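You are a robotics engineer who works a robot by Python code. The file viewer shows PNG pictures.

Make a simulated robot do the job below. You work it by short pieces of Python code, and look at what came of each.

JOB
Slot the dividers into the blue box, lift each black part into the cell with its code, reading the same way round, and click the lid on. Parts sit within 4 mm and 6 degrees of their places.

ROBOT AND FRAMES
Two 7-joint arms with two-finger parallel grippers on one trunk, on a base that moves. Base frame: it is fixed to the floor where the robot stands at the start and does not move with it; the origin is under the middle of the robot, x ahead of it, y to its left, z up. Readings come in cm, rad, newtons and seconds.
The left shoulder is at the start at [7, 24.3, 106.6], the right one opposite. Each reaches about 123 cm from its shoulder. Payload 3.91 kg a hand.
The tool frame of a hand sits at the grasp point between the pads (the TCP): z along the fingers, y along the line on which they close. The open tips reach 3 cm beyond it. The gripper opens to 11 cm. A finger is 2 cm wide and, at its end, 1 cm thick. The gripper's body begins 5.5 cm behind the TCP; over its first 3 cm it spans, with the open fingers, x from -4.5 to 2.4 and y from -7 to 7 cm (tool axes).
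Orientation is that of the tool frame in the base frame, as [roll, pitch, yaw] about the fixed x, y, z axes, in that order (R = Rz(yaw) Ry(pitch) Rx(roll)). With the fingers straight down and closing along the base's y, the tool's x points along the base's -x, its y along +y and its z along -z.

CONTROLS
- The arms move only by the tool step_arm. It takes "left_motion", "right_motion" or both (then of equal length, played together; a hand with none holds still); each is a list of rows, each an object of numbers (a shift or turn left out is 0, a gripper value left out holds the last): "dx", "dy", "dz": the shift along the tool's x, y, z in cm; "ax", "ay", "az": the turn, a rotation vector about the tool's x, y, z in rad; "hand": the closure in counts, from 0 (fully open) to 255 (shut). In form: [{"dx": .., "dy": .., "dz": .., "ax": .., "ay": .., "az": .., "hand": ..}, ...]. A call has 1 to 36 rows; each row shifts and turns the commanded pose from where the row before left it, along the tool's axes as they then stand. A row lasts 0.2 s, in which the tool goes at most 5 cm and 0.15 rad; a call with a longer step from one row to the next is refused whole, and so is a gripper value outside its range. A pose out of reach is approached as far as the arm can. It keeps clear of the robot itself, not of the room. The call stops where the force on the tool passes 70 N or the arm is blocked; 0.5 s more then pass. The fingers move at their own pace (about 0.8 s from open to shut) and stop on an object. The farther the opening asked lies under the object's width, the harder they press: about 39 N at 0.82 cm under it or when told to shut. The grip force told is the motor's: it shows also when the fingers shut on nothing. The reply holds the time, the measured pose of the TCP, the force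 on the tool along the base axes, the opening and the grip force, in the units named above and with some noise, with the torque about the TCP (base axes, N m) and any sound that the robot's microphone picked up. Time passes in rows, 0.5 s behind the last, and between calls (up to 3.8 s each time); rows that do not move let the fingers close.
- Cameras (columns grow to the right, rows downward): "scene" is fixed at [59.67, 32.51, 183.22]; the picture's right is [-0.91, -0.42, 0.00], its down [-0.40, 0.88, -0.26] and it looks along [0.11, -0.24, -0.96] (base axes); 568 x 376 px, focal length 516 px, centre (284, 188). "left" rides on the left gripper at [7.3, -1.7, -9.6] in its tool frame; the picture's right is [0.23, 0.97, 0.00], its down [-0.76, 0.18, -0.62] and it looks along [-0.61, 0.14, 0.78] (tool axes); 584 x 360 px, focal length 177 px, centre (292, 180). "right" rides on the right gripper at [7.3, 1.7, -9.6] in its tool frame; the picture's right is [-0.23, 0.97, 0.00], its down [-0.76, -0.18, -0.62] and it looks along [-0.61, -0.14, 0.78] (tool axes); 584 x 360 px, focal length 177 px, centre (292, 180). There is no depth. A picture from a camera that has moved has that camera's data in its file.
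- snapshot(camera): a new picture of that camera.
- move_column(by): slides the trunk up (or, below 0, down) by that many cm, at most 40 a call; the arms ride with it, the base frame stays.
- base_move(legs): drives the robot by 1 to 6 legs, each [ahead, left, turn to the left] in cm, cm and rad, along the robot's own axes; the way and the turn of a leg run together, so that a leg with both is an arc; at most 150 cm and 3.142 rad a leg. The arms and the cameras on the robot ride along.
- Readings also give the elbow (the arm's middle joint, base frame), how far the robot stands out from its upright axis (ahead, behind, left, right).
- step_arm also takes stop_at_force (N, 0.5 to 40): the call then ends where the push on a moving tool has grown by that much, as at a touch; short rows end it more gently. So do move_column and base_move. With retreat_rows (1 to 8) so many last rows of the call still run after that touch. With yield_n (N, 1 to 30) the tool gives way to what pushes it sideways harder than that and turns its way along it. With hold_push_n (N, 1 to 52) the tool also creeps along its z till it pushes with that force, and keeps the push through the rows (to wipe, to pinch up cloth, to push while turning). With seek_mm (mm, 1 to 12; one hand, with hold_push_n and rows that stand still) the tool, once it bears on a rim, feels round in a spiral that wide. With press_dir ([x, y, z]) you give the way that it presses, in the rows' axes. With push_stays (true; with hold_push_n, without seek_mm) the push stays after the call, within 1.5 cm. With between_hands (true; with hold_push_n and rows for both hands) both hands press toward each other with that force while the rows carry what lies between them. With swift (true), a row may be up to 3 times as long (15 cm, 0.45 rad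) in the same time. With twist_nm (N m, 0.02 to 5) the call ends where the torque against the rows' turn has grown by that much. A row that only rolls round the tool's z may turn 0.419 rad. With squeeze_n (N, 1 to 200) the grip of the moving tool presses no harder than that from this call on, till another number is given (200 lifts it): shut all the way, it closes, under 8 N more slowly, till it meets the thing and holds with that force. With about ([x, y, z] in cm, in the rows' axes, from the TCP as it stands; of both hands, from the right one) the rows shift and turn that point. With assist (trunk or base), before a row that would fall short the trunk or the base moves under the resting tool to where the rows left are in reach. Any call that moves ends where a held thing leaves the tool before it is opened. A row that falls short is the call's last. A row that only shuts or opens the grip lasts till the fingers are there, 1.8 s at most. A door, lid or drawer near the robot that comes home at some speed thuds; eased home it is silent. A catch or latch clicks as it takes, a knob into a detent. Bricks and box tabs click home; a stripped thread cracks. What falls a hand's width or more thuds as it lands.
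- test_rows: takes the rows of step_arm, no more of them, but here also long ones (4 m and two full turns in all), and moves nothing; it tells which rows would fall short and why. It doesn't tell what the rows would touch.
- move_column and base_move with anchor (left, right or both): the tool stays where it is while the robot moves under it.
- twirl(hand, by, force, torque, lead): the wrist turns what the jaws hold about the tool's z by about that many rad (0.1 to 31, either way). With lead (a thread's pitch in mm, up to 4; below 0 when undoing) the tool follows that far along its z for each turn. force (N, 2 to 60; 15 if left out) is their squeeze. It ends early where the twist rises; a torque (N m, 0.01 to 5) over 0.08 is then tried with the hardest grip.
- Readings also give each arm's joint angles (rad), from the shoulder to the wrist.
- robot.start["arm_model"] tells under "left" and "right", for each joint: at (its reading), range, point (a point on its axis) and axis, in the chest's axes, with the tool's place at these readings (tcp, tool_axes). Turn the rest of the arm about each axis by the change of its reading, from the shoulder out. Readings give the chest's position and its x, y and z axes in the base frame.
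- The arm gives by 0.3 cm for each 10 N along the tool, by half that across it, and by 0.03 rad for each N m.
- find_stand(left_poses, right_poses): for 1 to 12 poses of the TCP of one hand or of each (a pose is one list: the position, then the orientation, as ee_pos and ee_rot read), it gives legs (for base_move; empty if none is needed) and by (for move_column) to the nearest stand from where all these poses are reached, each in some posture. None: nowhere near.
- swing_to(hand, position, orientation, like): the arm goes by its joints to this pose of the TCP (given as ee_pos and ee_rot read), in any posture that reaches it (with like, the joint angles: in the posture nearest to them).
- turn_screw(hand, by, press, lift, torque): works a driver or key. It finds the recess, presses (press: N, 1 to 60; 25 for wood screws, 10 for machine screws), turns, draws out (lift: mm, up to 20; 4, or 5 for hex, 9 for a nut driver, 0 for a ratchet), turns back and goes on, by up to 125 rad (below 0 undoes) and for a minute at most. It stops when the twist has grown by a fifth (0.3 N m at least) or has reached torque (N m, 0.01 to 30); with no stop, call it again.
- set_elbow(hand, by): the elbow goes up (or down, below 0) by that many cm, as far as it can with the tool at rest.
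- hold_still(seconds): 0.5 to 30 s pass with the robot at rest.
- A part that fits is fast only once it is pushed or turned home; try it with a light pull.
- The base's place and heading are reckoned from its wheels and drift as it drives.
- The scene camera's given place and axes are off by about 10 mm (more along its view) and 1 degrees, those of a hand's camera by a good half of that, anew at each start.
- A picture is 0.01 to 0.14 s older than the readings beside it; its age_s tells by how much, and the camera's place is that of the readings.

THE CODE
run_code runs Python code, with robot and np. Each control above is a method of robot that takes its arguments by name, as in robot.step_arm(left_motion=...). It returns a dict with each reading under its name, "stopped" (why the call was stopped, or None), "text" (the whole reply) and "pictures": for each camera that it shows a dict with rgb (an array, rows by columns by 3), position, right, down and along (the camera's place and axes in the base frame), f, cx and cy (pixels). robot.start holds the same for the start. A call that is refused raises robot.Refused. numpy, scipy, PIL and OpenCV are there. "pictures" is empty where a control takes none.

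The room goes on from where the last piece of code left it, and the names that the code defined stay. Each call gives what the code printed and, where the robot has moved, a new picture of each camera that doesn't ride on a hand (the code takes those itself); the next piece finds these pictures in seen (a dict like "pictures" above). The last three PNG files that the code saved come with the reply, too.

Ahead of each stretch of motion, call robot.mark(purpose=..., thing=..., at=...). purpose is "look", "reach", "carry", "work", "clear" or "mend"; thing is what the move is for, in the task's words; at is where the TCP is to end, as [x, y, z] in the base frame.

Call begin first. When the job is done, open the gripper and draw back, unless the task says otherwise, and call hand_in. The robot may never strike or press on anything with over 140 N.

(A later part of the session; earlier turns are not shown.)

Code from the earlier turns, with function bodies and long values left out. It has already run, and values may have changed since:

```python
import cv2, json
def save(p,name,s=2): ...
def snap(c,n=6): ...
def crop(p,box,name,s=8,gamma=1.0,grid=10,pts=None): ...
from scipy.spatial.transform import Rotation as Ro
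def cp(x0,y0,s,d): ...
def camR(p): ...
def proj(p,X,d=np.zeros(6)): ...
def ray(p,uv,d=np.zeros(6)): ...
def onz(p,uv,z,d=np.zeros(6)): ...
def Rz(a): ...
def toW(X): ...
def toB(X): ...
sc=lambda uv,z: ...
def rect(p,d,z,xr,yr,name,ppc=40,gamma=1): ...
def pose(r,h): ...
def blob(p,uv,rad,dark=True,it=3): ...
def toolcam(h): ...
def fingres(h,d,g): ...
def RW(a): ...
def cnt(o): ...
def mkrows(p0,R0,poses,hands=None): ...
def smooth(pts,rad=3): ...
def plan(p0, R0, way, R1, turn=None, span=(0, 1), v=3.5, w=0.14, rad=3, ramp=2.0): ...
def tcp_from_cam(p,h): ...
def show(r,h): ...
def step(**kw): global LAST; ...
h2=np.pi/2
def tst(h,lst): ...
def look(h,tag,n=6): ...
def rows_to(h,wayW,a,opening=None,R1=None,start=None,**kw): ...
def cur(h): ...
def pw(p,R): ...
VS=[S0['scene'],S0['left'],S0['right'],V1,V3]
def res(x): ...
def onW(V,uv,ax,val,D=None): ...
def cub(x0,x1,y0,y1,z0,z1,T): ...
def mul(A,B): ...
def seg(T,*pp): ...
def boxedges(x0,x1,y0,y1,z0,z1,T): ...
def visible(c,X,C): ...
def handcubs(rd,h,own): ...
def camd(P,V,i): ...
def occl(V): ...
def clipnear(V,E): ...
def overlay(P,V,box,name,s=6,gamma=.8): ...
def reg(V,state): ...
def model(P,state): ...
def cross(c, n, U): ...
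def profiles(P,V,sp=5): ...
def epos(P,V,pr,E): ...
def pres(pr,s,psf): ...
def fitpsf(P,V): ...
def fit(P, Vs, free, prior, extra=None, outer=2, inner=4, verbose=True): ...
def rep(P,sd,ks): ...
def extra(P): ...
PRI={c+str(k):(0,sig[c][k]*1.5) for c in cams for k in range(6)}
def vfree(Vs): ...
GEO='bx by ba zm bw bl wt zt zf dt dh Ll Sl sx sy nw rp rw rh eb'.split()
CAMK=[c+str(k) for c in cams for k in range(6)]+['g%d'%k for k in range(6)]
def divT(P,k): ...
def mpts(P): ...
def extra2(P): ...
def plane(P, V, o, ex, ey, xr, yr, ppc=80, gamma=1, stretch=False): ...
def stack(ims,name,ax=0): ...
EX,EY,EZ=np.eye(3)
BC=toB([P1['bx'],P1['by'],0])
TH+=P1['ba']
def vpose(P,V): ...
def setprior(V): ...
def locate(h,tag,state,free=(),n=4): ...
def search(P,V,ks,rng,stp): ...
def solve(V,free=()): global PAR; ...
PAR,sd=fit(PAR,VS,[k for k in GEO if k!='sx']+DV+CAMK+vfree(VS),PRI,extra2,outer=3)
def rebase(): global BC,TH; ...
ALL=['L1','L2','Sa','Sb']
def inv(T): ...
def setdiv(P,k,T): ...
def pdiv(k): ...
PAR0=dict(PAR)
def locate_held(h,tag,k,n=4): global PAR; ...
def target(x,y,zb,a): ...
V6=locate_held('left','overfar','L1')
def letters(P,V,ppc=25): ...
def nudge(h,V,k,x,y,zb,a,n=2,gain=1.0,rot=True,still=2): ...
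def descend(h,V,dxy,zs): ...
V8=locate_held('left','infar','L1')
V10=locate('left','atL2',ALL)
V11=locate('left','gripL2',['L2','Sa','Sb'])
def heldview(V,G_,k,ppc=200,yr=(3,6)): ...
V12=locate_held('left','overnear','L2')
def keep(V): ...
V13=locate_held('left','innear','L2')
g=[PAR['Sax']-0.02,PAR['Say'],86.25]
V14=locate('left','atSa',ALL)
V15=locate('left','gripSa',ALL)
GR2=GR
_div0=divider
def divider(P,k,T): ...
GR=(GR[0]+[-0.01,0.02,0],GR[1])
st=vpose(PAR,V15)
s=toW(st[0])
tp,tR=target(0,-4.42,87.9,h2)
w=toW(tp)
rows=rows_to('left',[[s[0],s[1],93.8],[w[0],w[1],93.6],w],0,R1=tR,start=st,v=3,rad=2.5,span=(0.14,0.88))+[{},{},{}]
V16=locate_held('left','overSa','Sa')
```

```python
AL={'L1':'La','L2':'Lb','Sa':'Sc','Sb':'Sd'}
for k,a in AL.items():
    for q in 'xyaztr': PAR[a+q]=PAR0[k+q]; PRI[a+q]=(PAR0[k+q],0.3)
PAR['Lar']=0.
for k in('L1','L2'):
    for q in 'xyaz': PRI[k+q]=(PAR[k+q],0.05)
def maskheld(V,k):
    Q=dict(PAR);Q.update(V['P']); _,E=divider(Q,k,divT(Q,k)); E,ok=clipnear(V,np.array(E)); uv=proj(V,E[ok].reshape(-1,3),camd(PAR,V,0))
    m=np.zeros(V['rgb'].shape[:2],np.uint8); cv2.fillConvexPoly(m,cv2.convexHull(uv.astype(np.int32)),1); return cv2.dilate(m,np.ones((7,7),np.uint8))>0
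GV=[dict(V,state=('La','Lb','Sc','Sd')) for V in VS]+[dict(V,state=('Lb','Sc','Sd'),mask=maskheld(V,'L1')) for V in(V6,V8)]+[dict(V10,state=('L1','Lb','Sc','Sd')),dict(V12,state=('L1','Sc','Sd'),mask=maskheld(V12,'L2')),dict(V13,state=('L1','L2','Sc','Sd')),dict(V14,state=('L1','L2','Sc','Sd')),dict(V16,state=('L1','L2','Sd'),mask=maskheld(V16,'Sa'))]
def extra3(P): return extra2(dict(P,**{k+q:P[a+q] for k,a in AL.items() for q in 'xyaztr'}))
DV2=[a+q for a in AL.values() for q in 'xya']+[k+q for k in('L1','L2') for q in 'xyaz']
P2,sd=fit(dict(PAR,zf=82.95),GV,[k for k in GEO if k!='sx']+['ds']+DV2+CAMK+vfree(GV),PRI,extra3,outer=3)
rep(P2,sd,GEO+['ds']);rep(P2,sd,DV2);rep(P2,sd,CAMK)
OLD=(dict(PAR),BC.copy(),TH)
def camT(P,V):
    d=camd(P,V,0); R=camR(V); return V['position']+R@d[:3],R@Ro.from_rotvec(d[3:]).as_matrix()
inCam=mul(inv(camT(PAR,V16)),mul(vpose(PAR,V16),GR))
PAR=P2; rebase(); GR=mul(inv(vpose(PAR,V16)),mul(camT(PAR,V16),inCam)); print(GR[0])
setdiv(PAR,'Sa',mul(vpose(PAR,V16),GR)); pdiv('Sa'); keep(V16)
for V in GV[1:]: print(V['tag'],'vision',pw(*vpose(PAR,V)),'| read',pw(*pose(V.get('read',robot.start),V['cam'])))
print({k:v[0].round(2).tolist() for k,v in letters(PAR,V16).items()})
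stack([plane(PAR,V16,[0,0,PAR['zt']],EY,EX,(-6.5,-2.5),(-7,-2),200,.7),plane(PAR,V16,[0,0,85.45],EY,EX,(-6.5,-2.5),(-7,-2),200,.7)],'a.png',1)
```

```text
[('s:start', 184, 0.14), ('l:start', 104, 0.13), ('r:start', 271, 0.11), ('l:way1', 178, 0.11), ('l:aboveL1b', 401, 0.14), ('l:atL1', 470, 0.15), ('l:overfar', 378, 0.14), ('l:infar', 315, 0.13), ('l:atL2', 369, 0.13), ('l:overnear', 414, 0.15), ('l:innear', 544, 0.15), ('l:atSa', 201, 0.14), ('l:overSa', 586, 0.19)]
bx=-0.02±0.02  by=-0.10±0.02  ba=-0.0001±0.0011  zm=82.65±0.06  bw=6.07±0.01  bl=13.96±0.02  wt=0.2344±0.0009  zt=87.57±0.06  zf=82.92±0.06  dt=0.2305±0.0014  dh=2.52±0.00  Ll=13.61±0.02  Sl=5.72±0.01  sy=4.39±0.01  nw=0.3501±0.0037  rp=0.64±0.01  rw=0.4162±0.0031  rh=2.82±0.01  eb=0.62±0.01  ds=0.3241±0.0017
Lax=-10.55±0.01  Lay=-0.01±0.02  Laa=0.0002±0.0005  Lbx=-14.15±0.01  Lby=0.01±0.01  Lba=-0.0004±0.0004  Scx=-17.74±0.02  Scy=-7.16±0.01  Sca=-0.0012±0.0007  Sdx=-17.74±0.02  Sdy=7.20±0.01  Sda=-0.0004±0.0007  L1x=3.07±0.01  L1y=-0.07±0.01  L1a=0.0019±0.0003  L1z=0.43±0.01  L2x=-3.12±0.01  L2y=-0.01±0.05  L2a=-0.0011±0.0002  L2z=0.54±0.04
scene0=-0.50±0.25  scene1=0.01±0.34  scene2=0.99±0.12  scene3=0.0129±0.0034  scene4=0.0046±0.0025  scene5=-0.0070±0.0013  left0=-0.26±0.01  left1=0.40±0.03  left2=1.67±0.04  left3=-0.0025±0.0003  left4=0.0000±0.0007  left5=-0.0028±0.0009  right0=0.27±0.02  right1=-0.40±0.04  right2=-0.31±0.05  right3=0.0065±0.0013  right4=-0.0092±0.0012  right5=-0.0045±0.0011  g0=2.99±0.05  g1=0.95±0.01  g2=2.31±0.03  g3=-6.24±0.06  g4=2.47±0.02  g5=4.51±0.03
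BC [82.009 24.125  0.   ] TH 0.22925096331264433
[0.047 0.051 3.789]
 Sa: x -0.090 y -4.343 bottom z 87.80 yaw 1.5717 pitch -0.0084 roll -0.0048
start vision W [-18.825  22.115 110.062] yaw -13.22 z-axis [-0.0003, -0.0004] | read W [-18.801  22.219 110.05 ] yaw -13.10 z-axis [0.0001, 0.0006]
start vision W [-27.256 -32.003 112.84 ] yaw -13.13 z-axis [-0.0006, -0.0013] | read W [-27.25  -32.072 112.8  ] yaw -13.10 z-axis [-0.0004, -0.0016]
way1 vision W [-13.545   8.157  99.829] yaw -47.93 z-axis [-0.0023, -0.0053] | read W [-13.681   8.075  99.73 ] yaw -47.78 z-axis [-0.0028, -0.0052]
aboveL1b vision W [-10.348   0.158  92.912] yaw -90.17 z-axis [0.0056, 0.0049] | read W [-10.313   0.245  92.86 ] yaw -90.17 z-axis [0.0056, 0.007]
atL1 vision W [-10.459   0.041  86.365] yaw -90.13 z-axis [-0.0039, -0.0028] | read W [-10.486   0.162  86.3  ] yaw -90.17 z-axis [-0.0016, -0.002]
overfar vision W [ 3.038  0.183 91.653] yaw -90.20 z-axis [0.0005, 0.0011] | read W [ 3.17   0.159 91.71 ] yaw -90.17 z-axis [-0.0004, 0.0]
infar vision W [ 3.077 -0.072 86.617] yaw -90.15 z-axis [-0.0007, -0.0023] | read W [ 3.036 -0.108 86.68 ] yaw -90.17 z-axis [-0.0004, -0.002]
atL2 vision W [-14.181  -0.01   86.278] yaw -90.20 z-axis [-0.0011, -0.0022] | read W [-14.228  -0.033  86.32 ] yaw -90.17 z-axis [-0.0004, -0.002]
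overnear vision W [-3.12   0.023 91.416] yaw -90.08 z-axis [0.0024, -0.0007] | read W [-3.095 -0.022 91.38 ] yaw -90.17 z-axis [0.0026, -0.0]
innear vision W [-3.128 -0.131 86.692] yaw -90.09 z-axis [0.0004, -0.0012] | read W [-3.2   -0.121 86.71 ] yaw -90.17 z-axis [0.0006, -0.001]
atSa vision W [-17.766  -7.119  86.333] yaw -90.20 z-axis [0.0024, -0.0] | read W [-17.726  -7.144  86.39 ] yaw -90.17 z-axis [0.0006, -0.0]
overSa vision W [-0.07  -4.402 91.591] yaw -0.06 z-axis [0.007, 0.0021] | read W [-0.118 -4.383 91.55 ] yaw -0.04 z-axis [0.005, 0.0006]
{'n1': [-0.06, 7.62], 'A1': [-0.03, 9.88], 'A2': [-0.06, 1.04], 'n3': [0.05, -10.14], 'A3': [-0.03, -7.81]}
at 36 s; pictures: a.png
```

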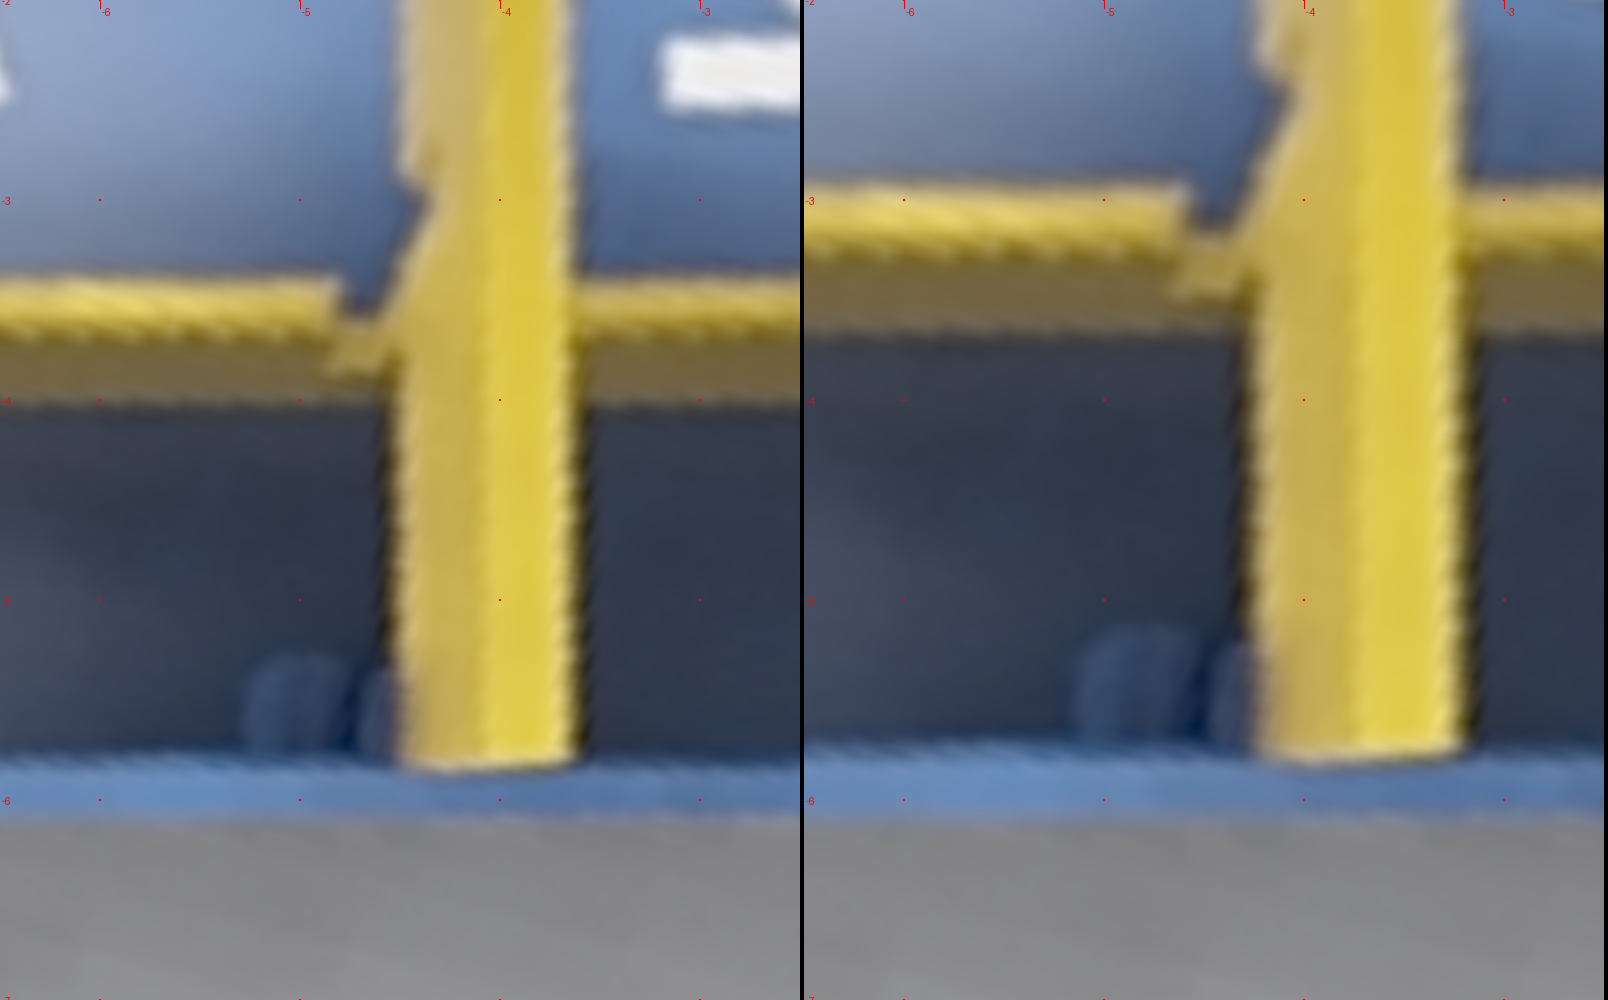

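```python
PAR.update(L2z=0.42,L1z=0.42,Sbx=PAR['Sdx'],Sby=PAR['Sdy'])
GR=(GR[0]+[0.03,0,0],GR[1])
r=step(left_motion=nudge('left',V16,'Sa',0,-4.39,87.72,h2,gain=0.8,n=1),stop_at_force=3)
V17=locate_held('left','rimSa','Sa'); keep(V17)
stack([plane(PAR,V17,[0,0,PAR['zt']],EY,EX,(-6.5,-2.5),(-7,-2),200,.7)],'a.png',1)
```

```text
left W [-0.019 -4.355 91.58 ] yaw -0.04 z-axis W [-0.005, 0.0006] F_W [-0.211 -0.464  0.   ] T_W [ 0.027 -0.017  0.01 ] open 0.21 grip 38.8 stopped None t 36.6
{'left_mean force': [-0.36, 0.35, 0.04], 'right_mean force': [0.11, 0.7, -0.16], "left joints allow a turn about the tool's z of": [4.014, -1.92]}
rimSa cam-derived TCP minus reading [ 0.291  0.194 -0.069] [0.0014, -0.0017, -0.0013]
[('l:rimSa', 595, 0.2)]

 vision W [ 0.085 -4.445 91.491] yaw -0.03 z-axis [-0.0022, 0.0012] sd [0.009 0.008 0.003] 
 cam    W [ 0.309 -4.232 91.511] yaw -0.11 z-axis [-0.003, 0.0016]
 Sa: x -0.000 y -4.389 bottom z 87.70 yaw 1.5723 pitch 0.0009 roll -0.0039
at 37 s; pictures: scene, a.png
```

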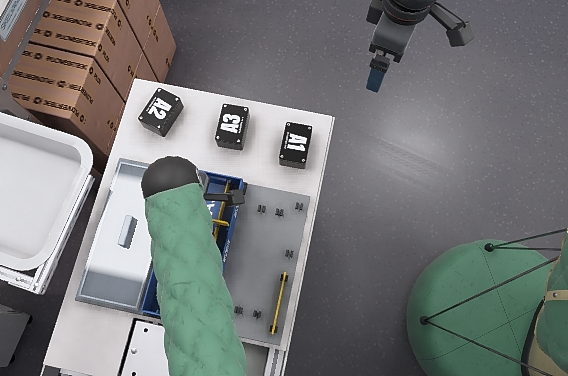

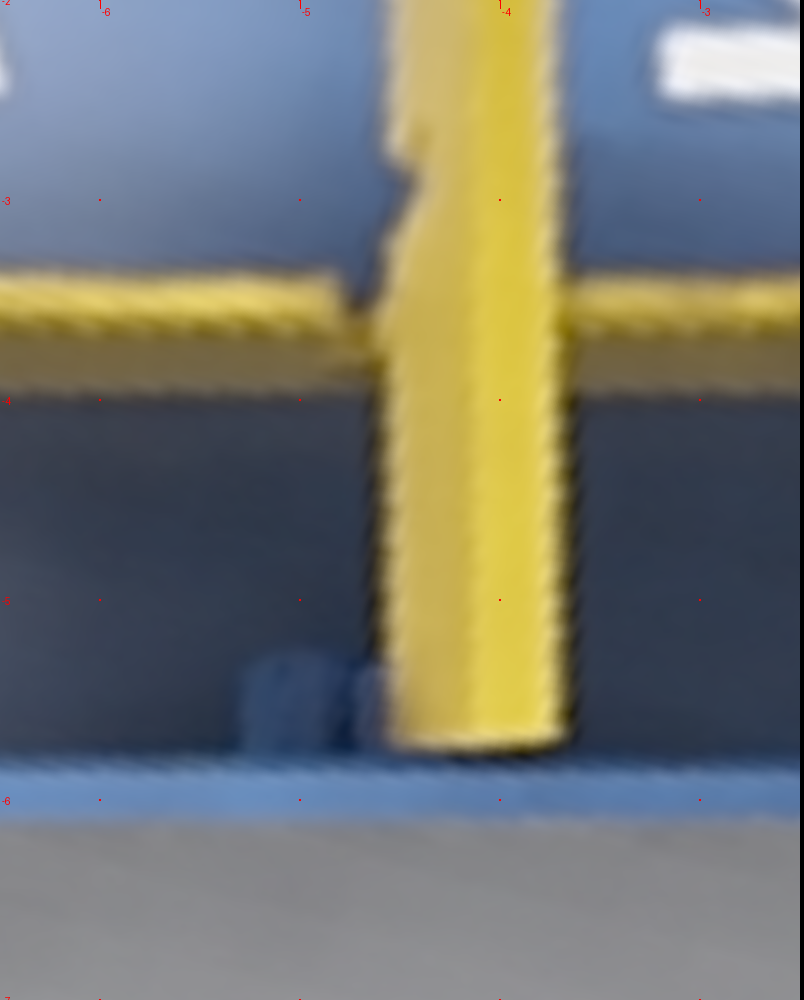

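```python
DZ=[0.2,0.6,1.0,1.4,1.7,2.0,2.4,2.8,3.2,3.6,4.0,4.3,4.6,4.8,5.0,5.15,5.3]
r=step(left_motion=descend('left',V17,[0.0,0.0],DZ),stop_at_force=8)
V18=locate_held('left','inSa','Sa'); keep(V18)
overlay(PAR,V18,(100,0,584,250),'a.png',4)
```

```text
left W [ 0.212 -4.511 86.83 ] yaw 0.02 z-axis W [-0.0, 0.0016] F_W [0.195 3.035 0.9  ] T_W [ 0.028 -0.058  0.01 ] open 0.21 grip 39.1 stopped stopped in row 17 (left hand): the force on the tool changed by as much as was asked; the commanded pose now lies on the row's line, as far along as the tool got t 40.5
{"left joints allow a turn about the tool's z of": [4.014, -1.92], 'stopped in row 17 (left hand)': "the force on the tool changed by as much as was asked; the commanded pose now lies on the row's line, as far along as the tool got"}
inSa cam-derived TCP minus reading [-0.113  0.144 -0.118] [-0.0002, -0.0, -0.0017]
[('l:inSa', 701, 0.23)]

 vision W [ 0.102 -4.506 86.762] yaw 0.06 z-axis [0.0028, 0.003] sd [0.006 0.005 0.002] 
 cam    W [ 0.135 -4.345 86.712] yaw -0.08 z-axis [-0.0, 0.0014]
 Sa: x 0.036 y -4.444 bottom z 82.97 yaw 1.5738 pitch -0.0041 roll -0.0057
at 40 s; pictures: scene, a.png
```

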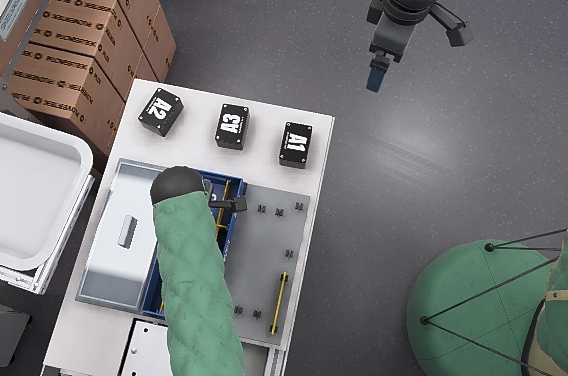

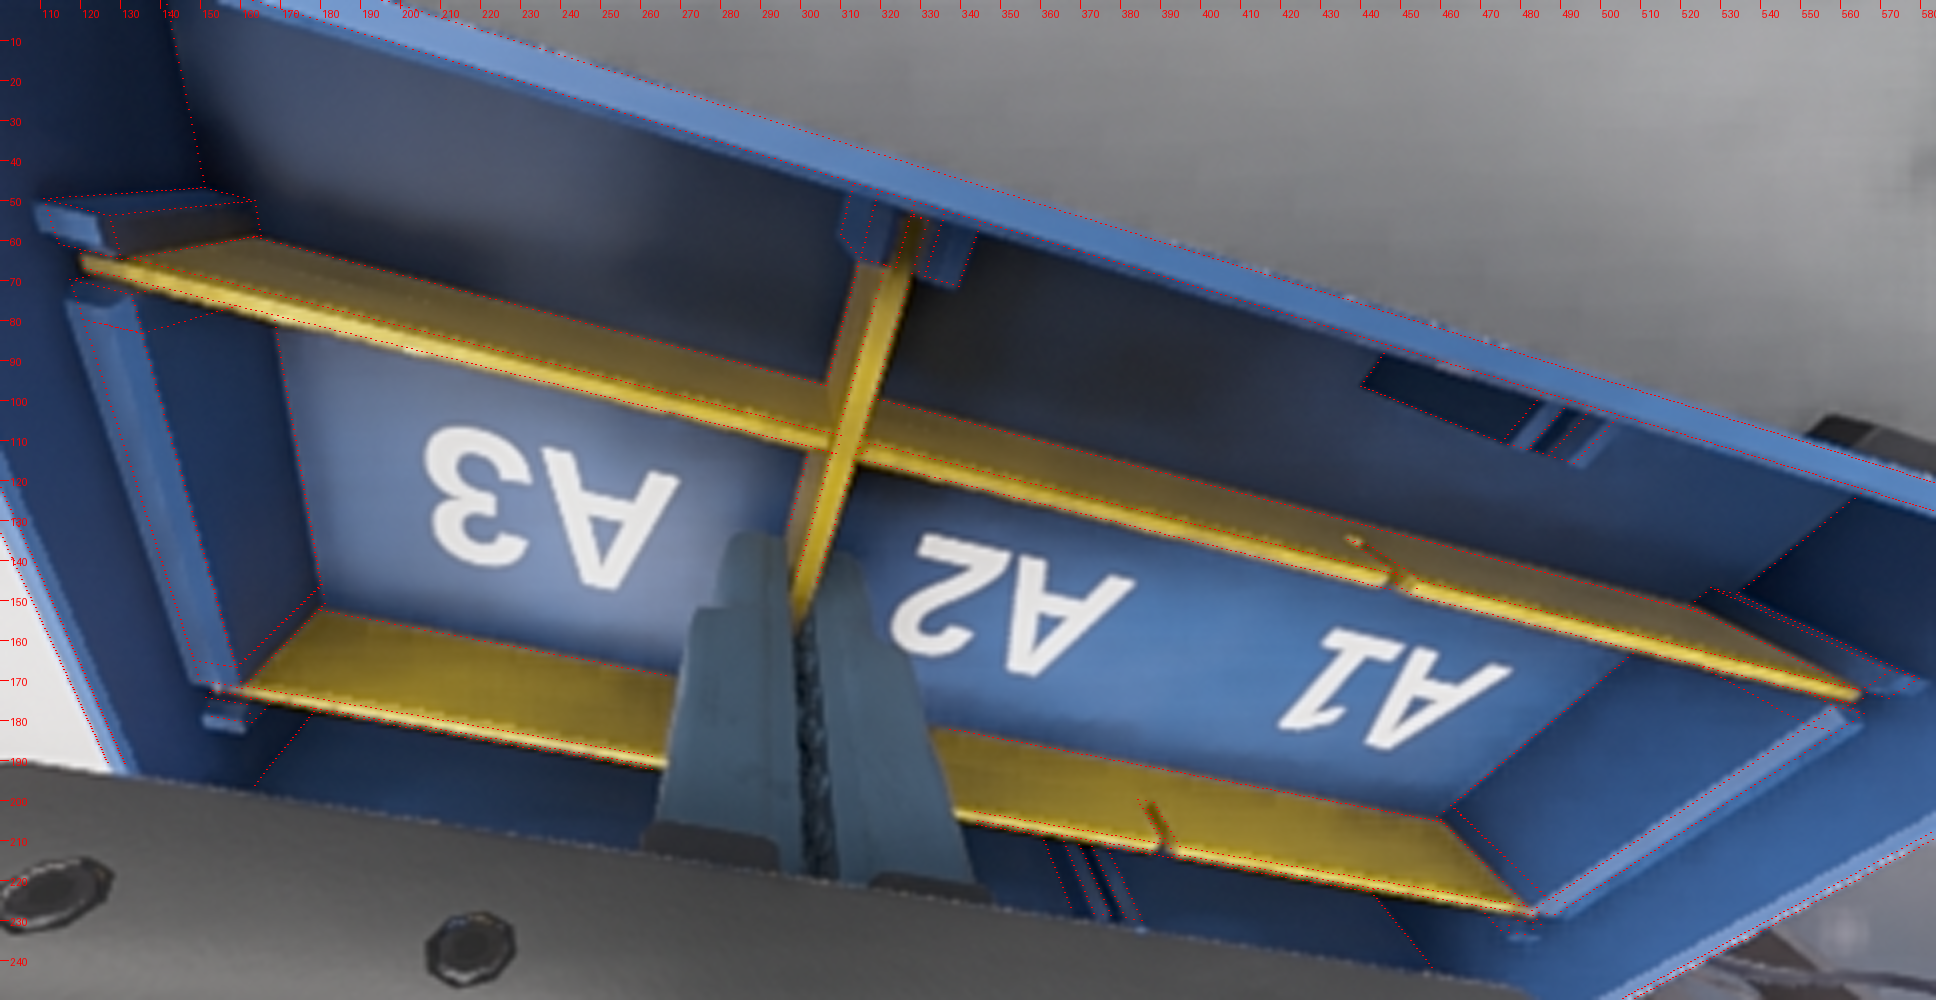

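```python
PAR.update(Sax=0.,Say=-4.41,Saa=h2,Sat=0.,Sar=0.,Saz=0.36,L1z=0.38,L2z=0.38)
st=vpose(PAR,V18); s=toW(st[0]); g=[PAR['Sbx']-0.04,PAR['Sby']+0.05,86.3]
robot.mark(purpose='clear',thing='first short divider',at=st[0].tolist())
r=step(left_motion=[dict(hand=cnt(1.8))])
robot.mark(purpose='reach',thing='second short divider',at=toB(g).tolist())
rows=rows_to('left',[[s[0],s[1],93.2],[g[0],g[1],92.6],g],-h2,start=st,v=3,rad=3,span=(0.1,0.82))+[{},{},{}]
print(robot.test_rows(left_motion=rows)['text'])
r=step(left_motion=rows)
V19=locate('left','atSb',ALL); keep(V19)
overlay(PAR,V19,(180,0,584,250),'a.png',4); print(r['left_joint angles'])
```

```text
left W [ 0.215 -4.543 86.78 ] yaw -0.04 z-axis W [-0.004, -0.0036] F_W [-0.269  0.166 -0.3  ] T_W [ 0.013 -0.034 -0.01 ] open 1.8 grip 0.1 stopped None t 41.3
{'left_mean force': [-0.42, 0.65, 0.87], 'right_mean force': [-0.04, 0.3, 0.06], "left joints allow a turn about the tool's z of": [4.014, -1.92]}
every row is in reach
left W [-17.854   7.313  86.4  ] yaw -90.00 z-axis W [-0.0086, -0.004] F_W [ 0.539 -0.331  0.1  ] T_W [0.031 0.003 0.   ] open 1.8 grip 0.1 stopped None t 45.5
{'left_mean force': [-0.41, 0.05, -0.15], 'right_mean force': [0.14, 0.17, 0.2], "left joints allow a turn about the tool's z of": [2.618, -3.491]}
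atSb cam-derived TCP minus reading [0.155 0.03  0.101] [-0.0028, -0.0021, -0.0006]
[('l:atSb', 204, 0.14)]

 vision W [-17.681   7.326  86.477] yaw -89.98 z-axis [-0.0099, -0.0056] sd [0.005 0.009 0.007] 
 cam    W [-17.696   7.307  86.501] yaw -90.04 z-axis [-0.0072, -0.0072]
[-0.881, 2.257, 0.712, 2.168, 1.78, -1.105, -0.293]
at 45 s; pictures: scene, a.png
```

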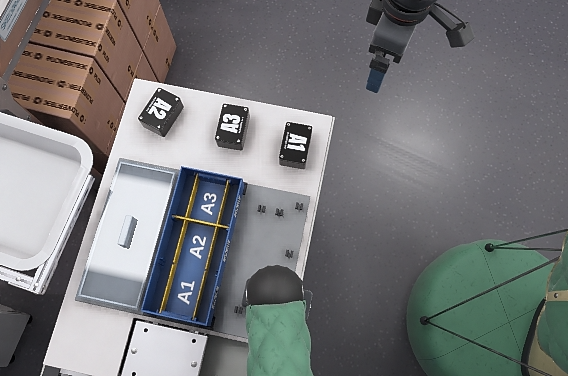

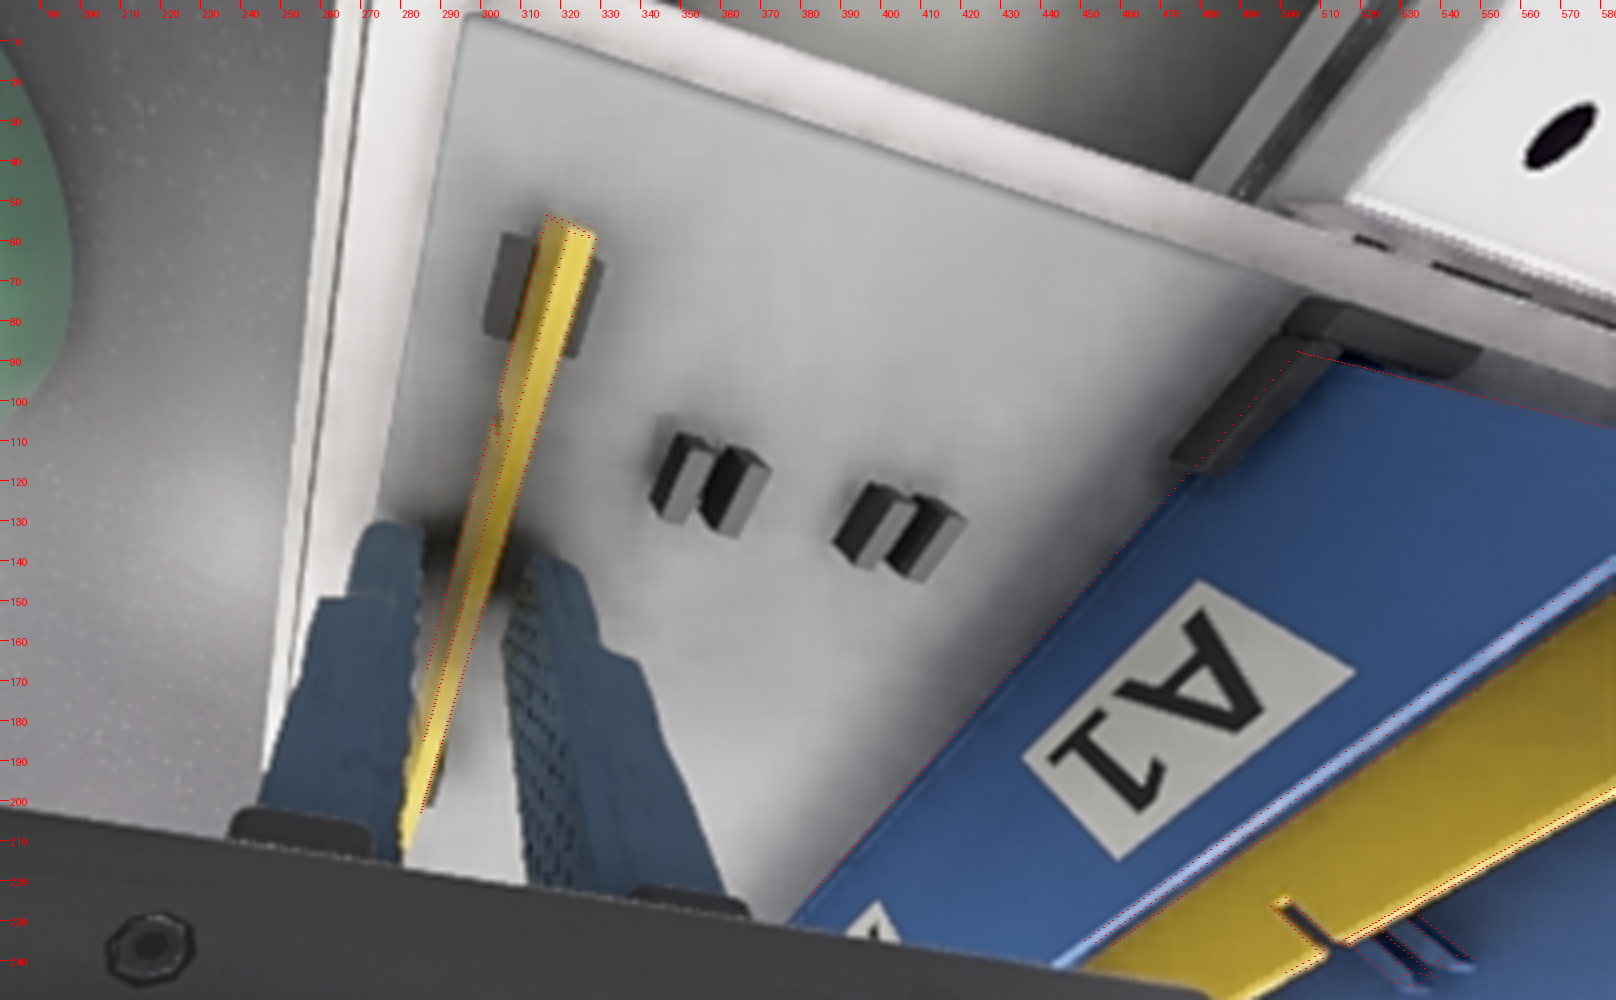

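```python
p,R=vpose(PAR,V19); e=Ro.from_matrix(RW(-h2)@R.T).as_rotvec()*0.7
row=mkrows(p,R,[(p+np.array([-0.08,-0.03,-0.05])@Rz(TH).T,Ro.from_rotvec(e).as_matrix()@R)])[0]
r=step(left_motion=[dict(row,hand=255),{},{}])
V20=locate('left','gripSb',ALL); keep(V20)
GRa=GR; GR=mul(inv(vpose(PAR,V20)),divT(PAR,'Sb')); print(GRa,GR)
# in the fingers the divider lies in their plane
pit=GR[1][2,1]; GR=(np.array([GR[0][0],GRa[0][1],GR[0][2]]),Ro.from_rotvec([0,-(pit-GRa[1][2,1]),0]).as_matrix()@GRa[1]); print(GR)
stack([heldview(V17,GRa,'Sa',300,(2,7)),heldview(V20,GR,'Sb',300,(2,7))],'a.png')
```

```text
left W [-17.875   7.267  86.43 ] yaw -89.95 z-axis W [0.0016, -0.006] F_W [0.023 0.097 2.7  ] T_W [-0.063 -0.006  0.   ] open 0.19 grip 38.9 stopped None t 46.1
{'left_mean force': [0.71, 0.5, 1.88], 'right_mean force': [0.48, -0.17, 0.48], "left joints allow a turn about the tool's z of": [2.618, -3.316]}
gripSb cam-derived TCP minus reading [-0.03   0.035 -0.051] [0.0011, 0.0002, -0.0032]
[('l:gripSb', 165, 0.15)]

 vision W [-17.771   7.342  86.403] yaw -89.97 z-axis [-0.0005, -0.0056] sd [0.006 0.01  0.008] 
 cam    W [-17.896   7.308  86.379] yaw -90.13 z-axis [0.0016, -0.0048]
(array([0.077, 0.051, 3.789]), array([[ 0.002,  1.   ,  0.001],
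       [ 1.   , -0.002, -0.003],
       [-0.003,  0.001, -1.   ]])) (array([-0.123,  0.036,  3.752]), array([[-0.001,  1.   , -0.006],
       [ 1.   ,  0.001, -0.   ],
       [-0.   , -0.006, -1.   ]]))
(array([-0.123,  0.051,  3.752]), array([[ 0.002,  1.   , -0.006],
       [ 1.   , -0.002, -0.003],
       [-0.003, -0.006, -1.   ]]))
at 46 s; pictures: scene, a.png
```

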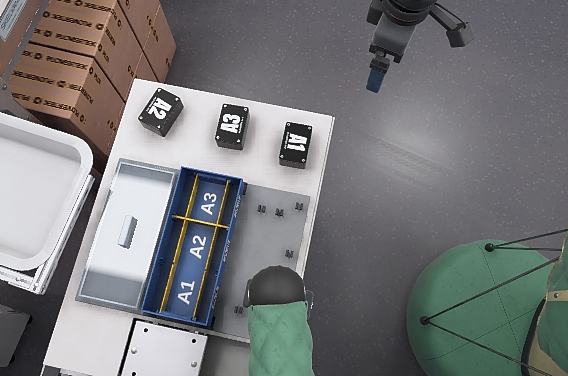

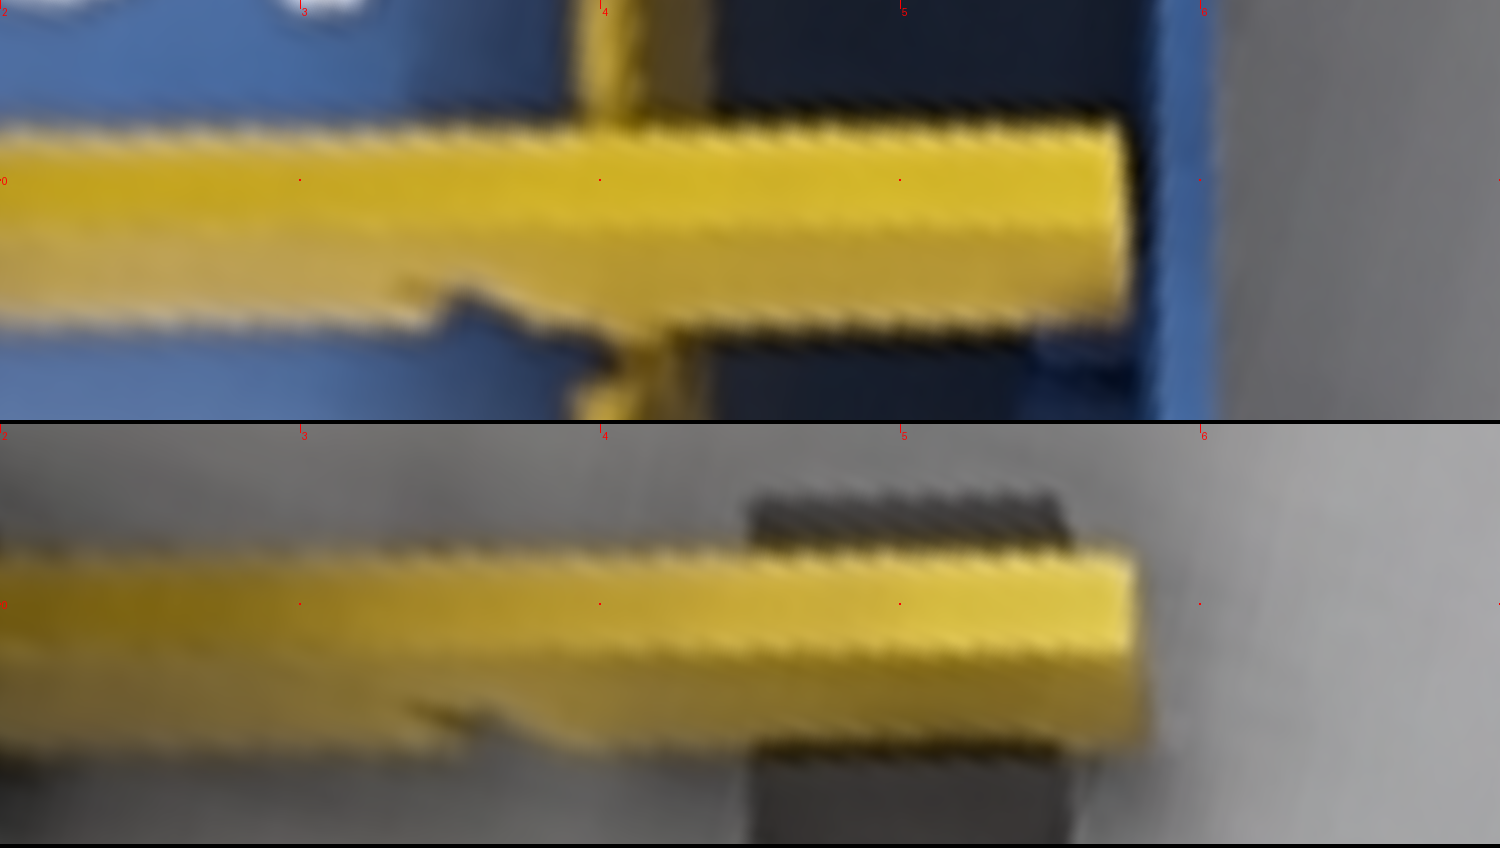

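```python
GR=(GR[0]+[0.04,-0.02,0],GR[1])
st=vpose(PAR,V20); s=toW(st[0])
tp,tR=target(0.07,4.39,87.95,h2); w=toW(tp); tR=Ro.from_rotvec(0.003*Rz(TH)[:,1]).as_matrix()@tR; print(pw(tp,tR))
robot.mark(purpose='carry',thing='second short divider',at=target(0,4.39,82.99,h2)[0].tolist())
rows=rows_to('left',[[s[0],s[1],93.8],[w[0],w[1],93.6],w],0,R1=tR,start=st,v=3,rad=2.5,span=(0.14,0.88))+[{},{},{}]
print(len(rows),robot.test_rows(left_motion=rows)['text'])
r=step(left_motion=rows)
V21=locate_held('left','overSb','Sb'); keep(V21)
overlay(PAR,V21,(40,0,524,250),'a.png',4)
stack([plane(PAR,V21,[0,0,PAR['zt']],EY,EX,(2.5,6.5),(-7,-2),200,.7)],'b.png',1)
```

```text
W [-0.034  4.369 91.702] yaw -0.11 z-axis [0.0026, -0.0027]
19 every row is in reach
left W [ 0.048  4.337 91.8  ] yaw -0.15 z-axis W [0.002, 0.0016] F_W [-1.581  0.266  0.2  ] T_W [ 0.01  -0.002  0.   ] open 0.19 grip 38.7 stopped None t 50.0
{'left_mean force': [-0.18, -0.16, -0.09], 'right_mean force': [-0.09, -0.21, -0.01], "left joints allow a turn about the tool's z of": [4.014, -2.094]}
overSb cam-derived TCP minus reading [-0.     0.049  0.107] [0.0005, 0.0004, -0.004]
[('l:overSb', 646, 0.22)]

 vision W [-0.048  4.248 91.735] yaw -0.28 z-axis [0.0029, -0.0001] sd [0.006 0.006 0.003] 
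 cam    W [ 0.059  4.385 91.907] yaw -0.38 z-axis [0.0018, 0.0021]
 Sb: x 0.046 y 4.278 bottom z 87.98 yaw 1.5678 pitch 0.0027 roll -0.0026
at 50 s; pictures: scene, a.png, b.png
```

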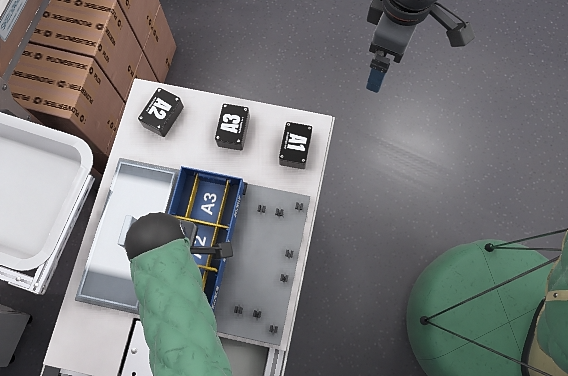

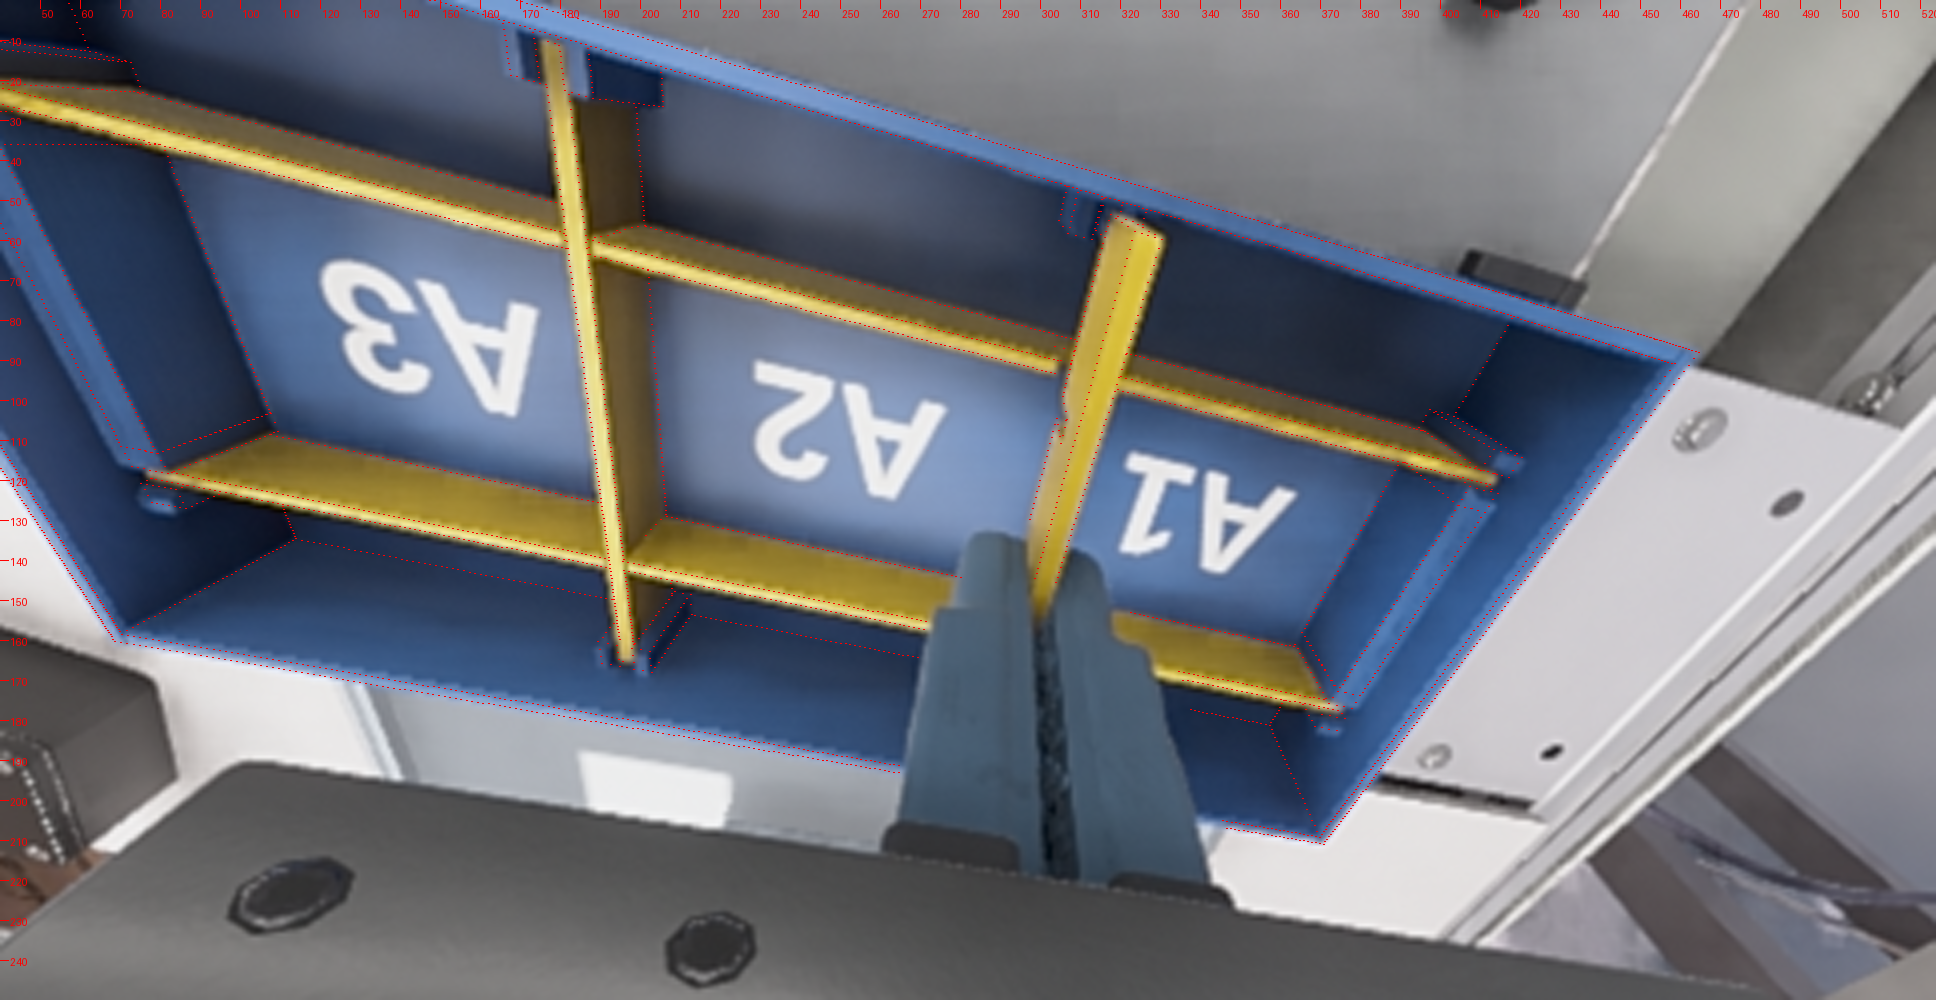

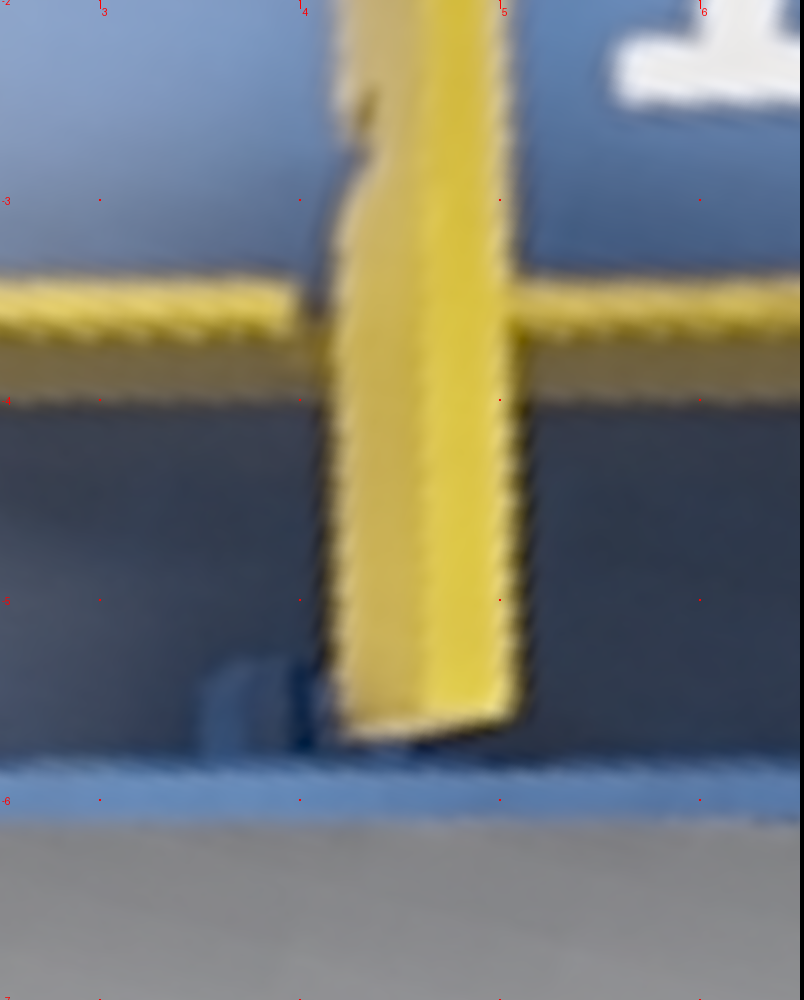

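```python
r=step(left_motion=descend('left',V21,[-0.05,0.14],[0.05,0.2]+[z+0.28 for z in DZ]),stop_at_force=8)
V22=locate_held('left','inSb','Sb'); keep(V22)
overlay(PAR,V22,(0,0,484,250),'a.png',4)
```

```text
left W [-0.083  4.389 86.77 ] yaw -0.21 z-axis W [0.006, -0.0026] F_W [ 0.172 -0.143  2.4  ] T_W [-0.005 -0.019 -0.03 ] open 0.19 grip 38.7 stopped stopped in row 18 (left hand): the force on the tool changed by as much as was asked; the commanded pose now lies on the row's line, as far along as the tool got t 54.2
{"left joints allow a turn about the tool's z of": [4.014, -2.094], 'stopped in row 18 (left hand)': "the force on the tool changed by as much as was asked; the commanded pose now lies on the row's line, as far along as the tool got"}
inSb cam-derived TCP minus reading [0.038 0.142 0.008] [0.0018, 0.0011, -0.0028]
[('l:inSb', 715, 0.25)]

 vision W [-0.147  4.384 86.748] yaw -0.40 z-axis [0.0085, 0.0009] sd [0.004 0.004 0.001] 
 cam    W [-0.014  4.518 86.778] yaw -0.37 z-axis [0.0053, -0.0006]
 Sb: x -0.032 y 4.418 bottom z 83.00 yaw 1.5658 pitch -0.0029 roll -0.0036
at 54 s; pictures: scene, a.png
```

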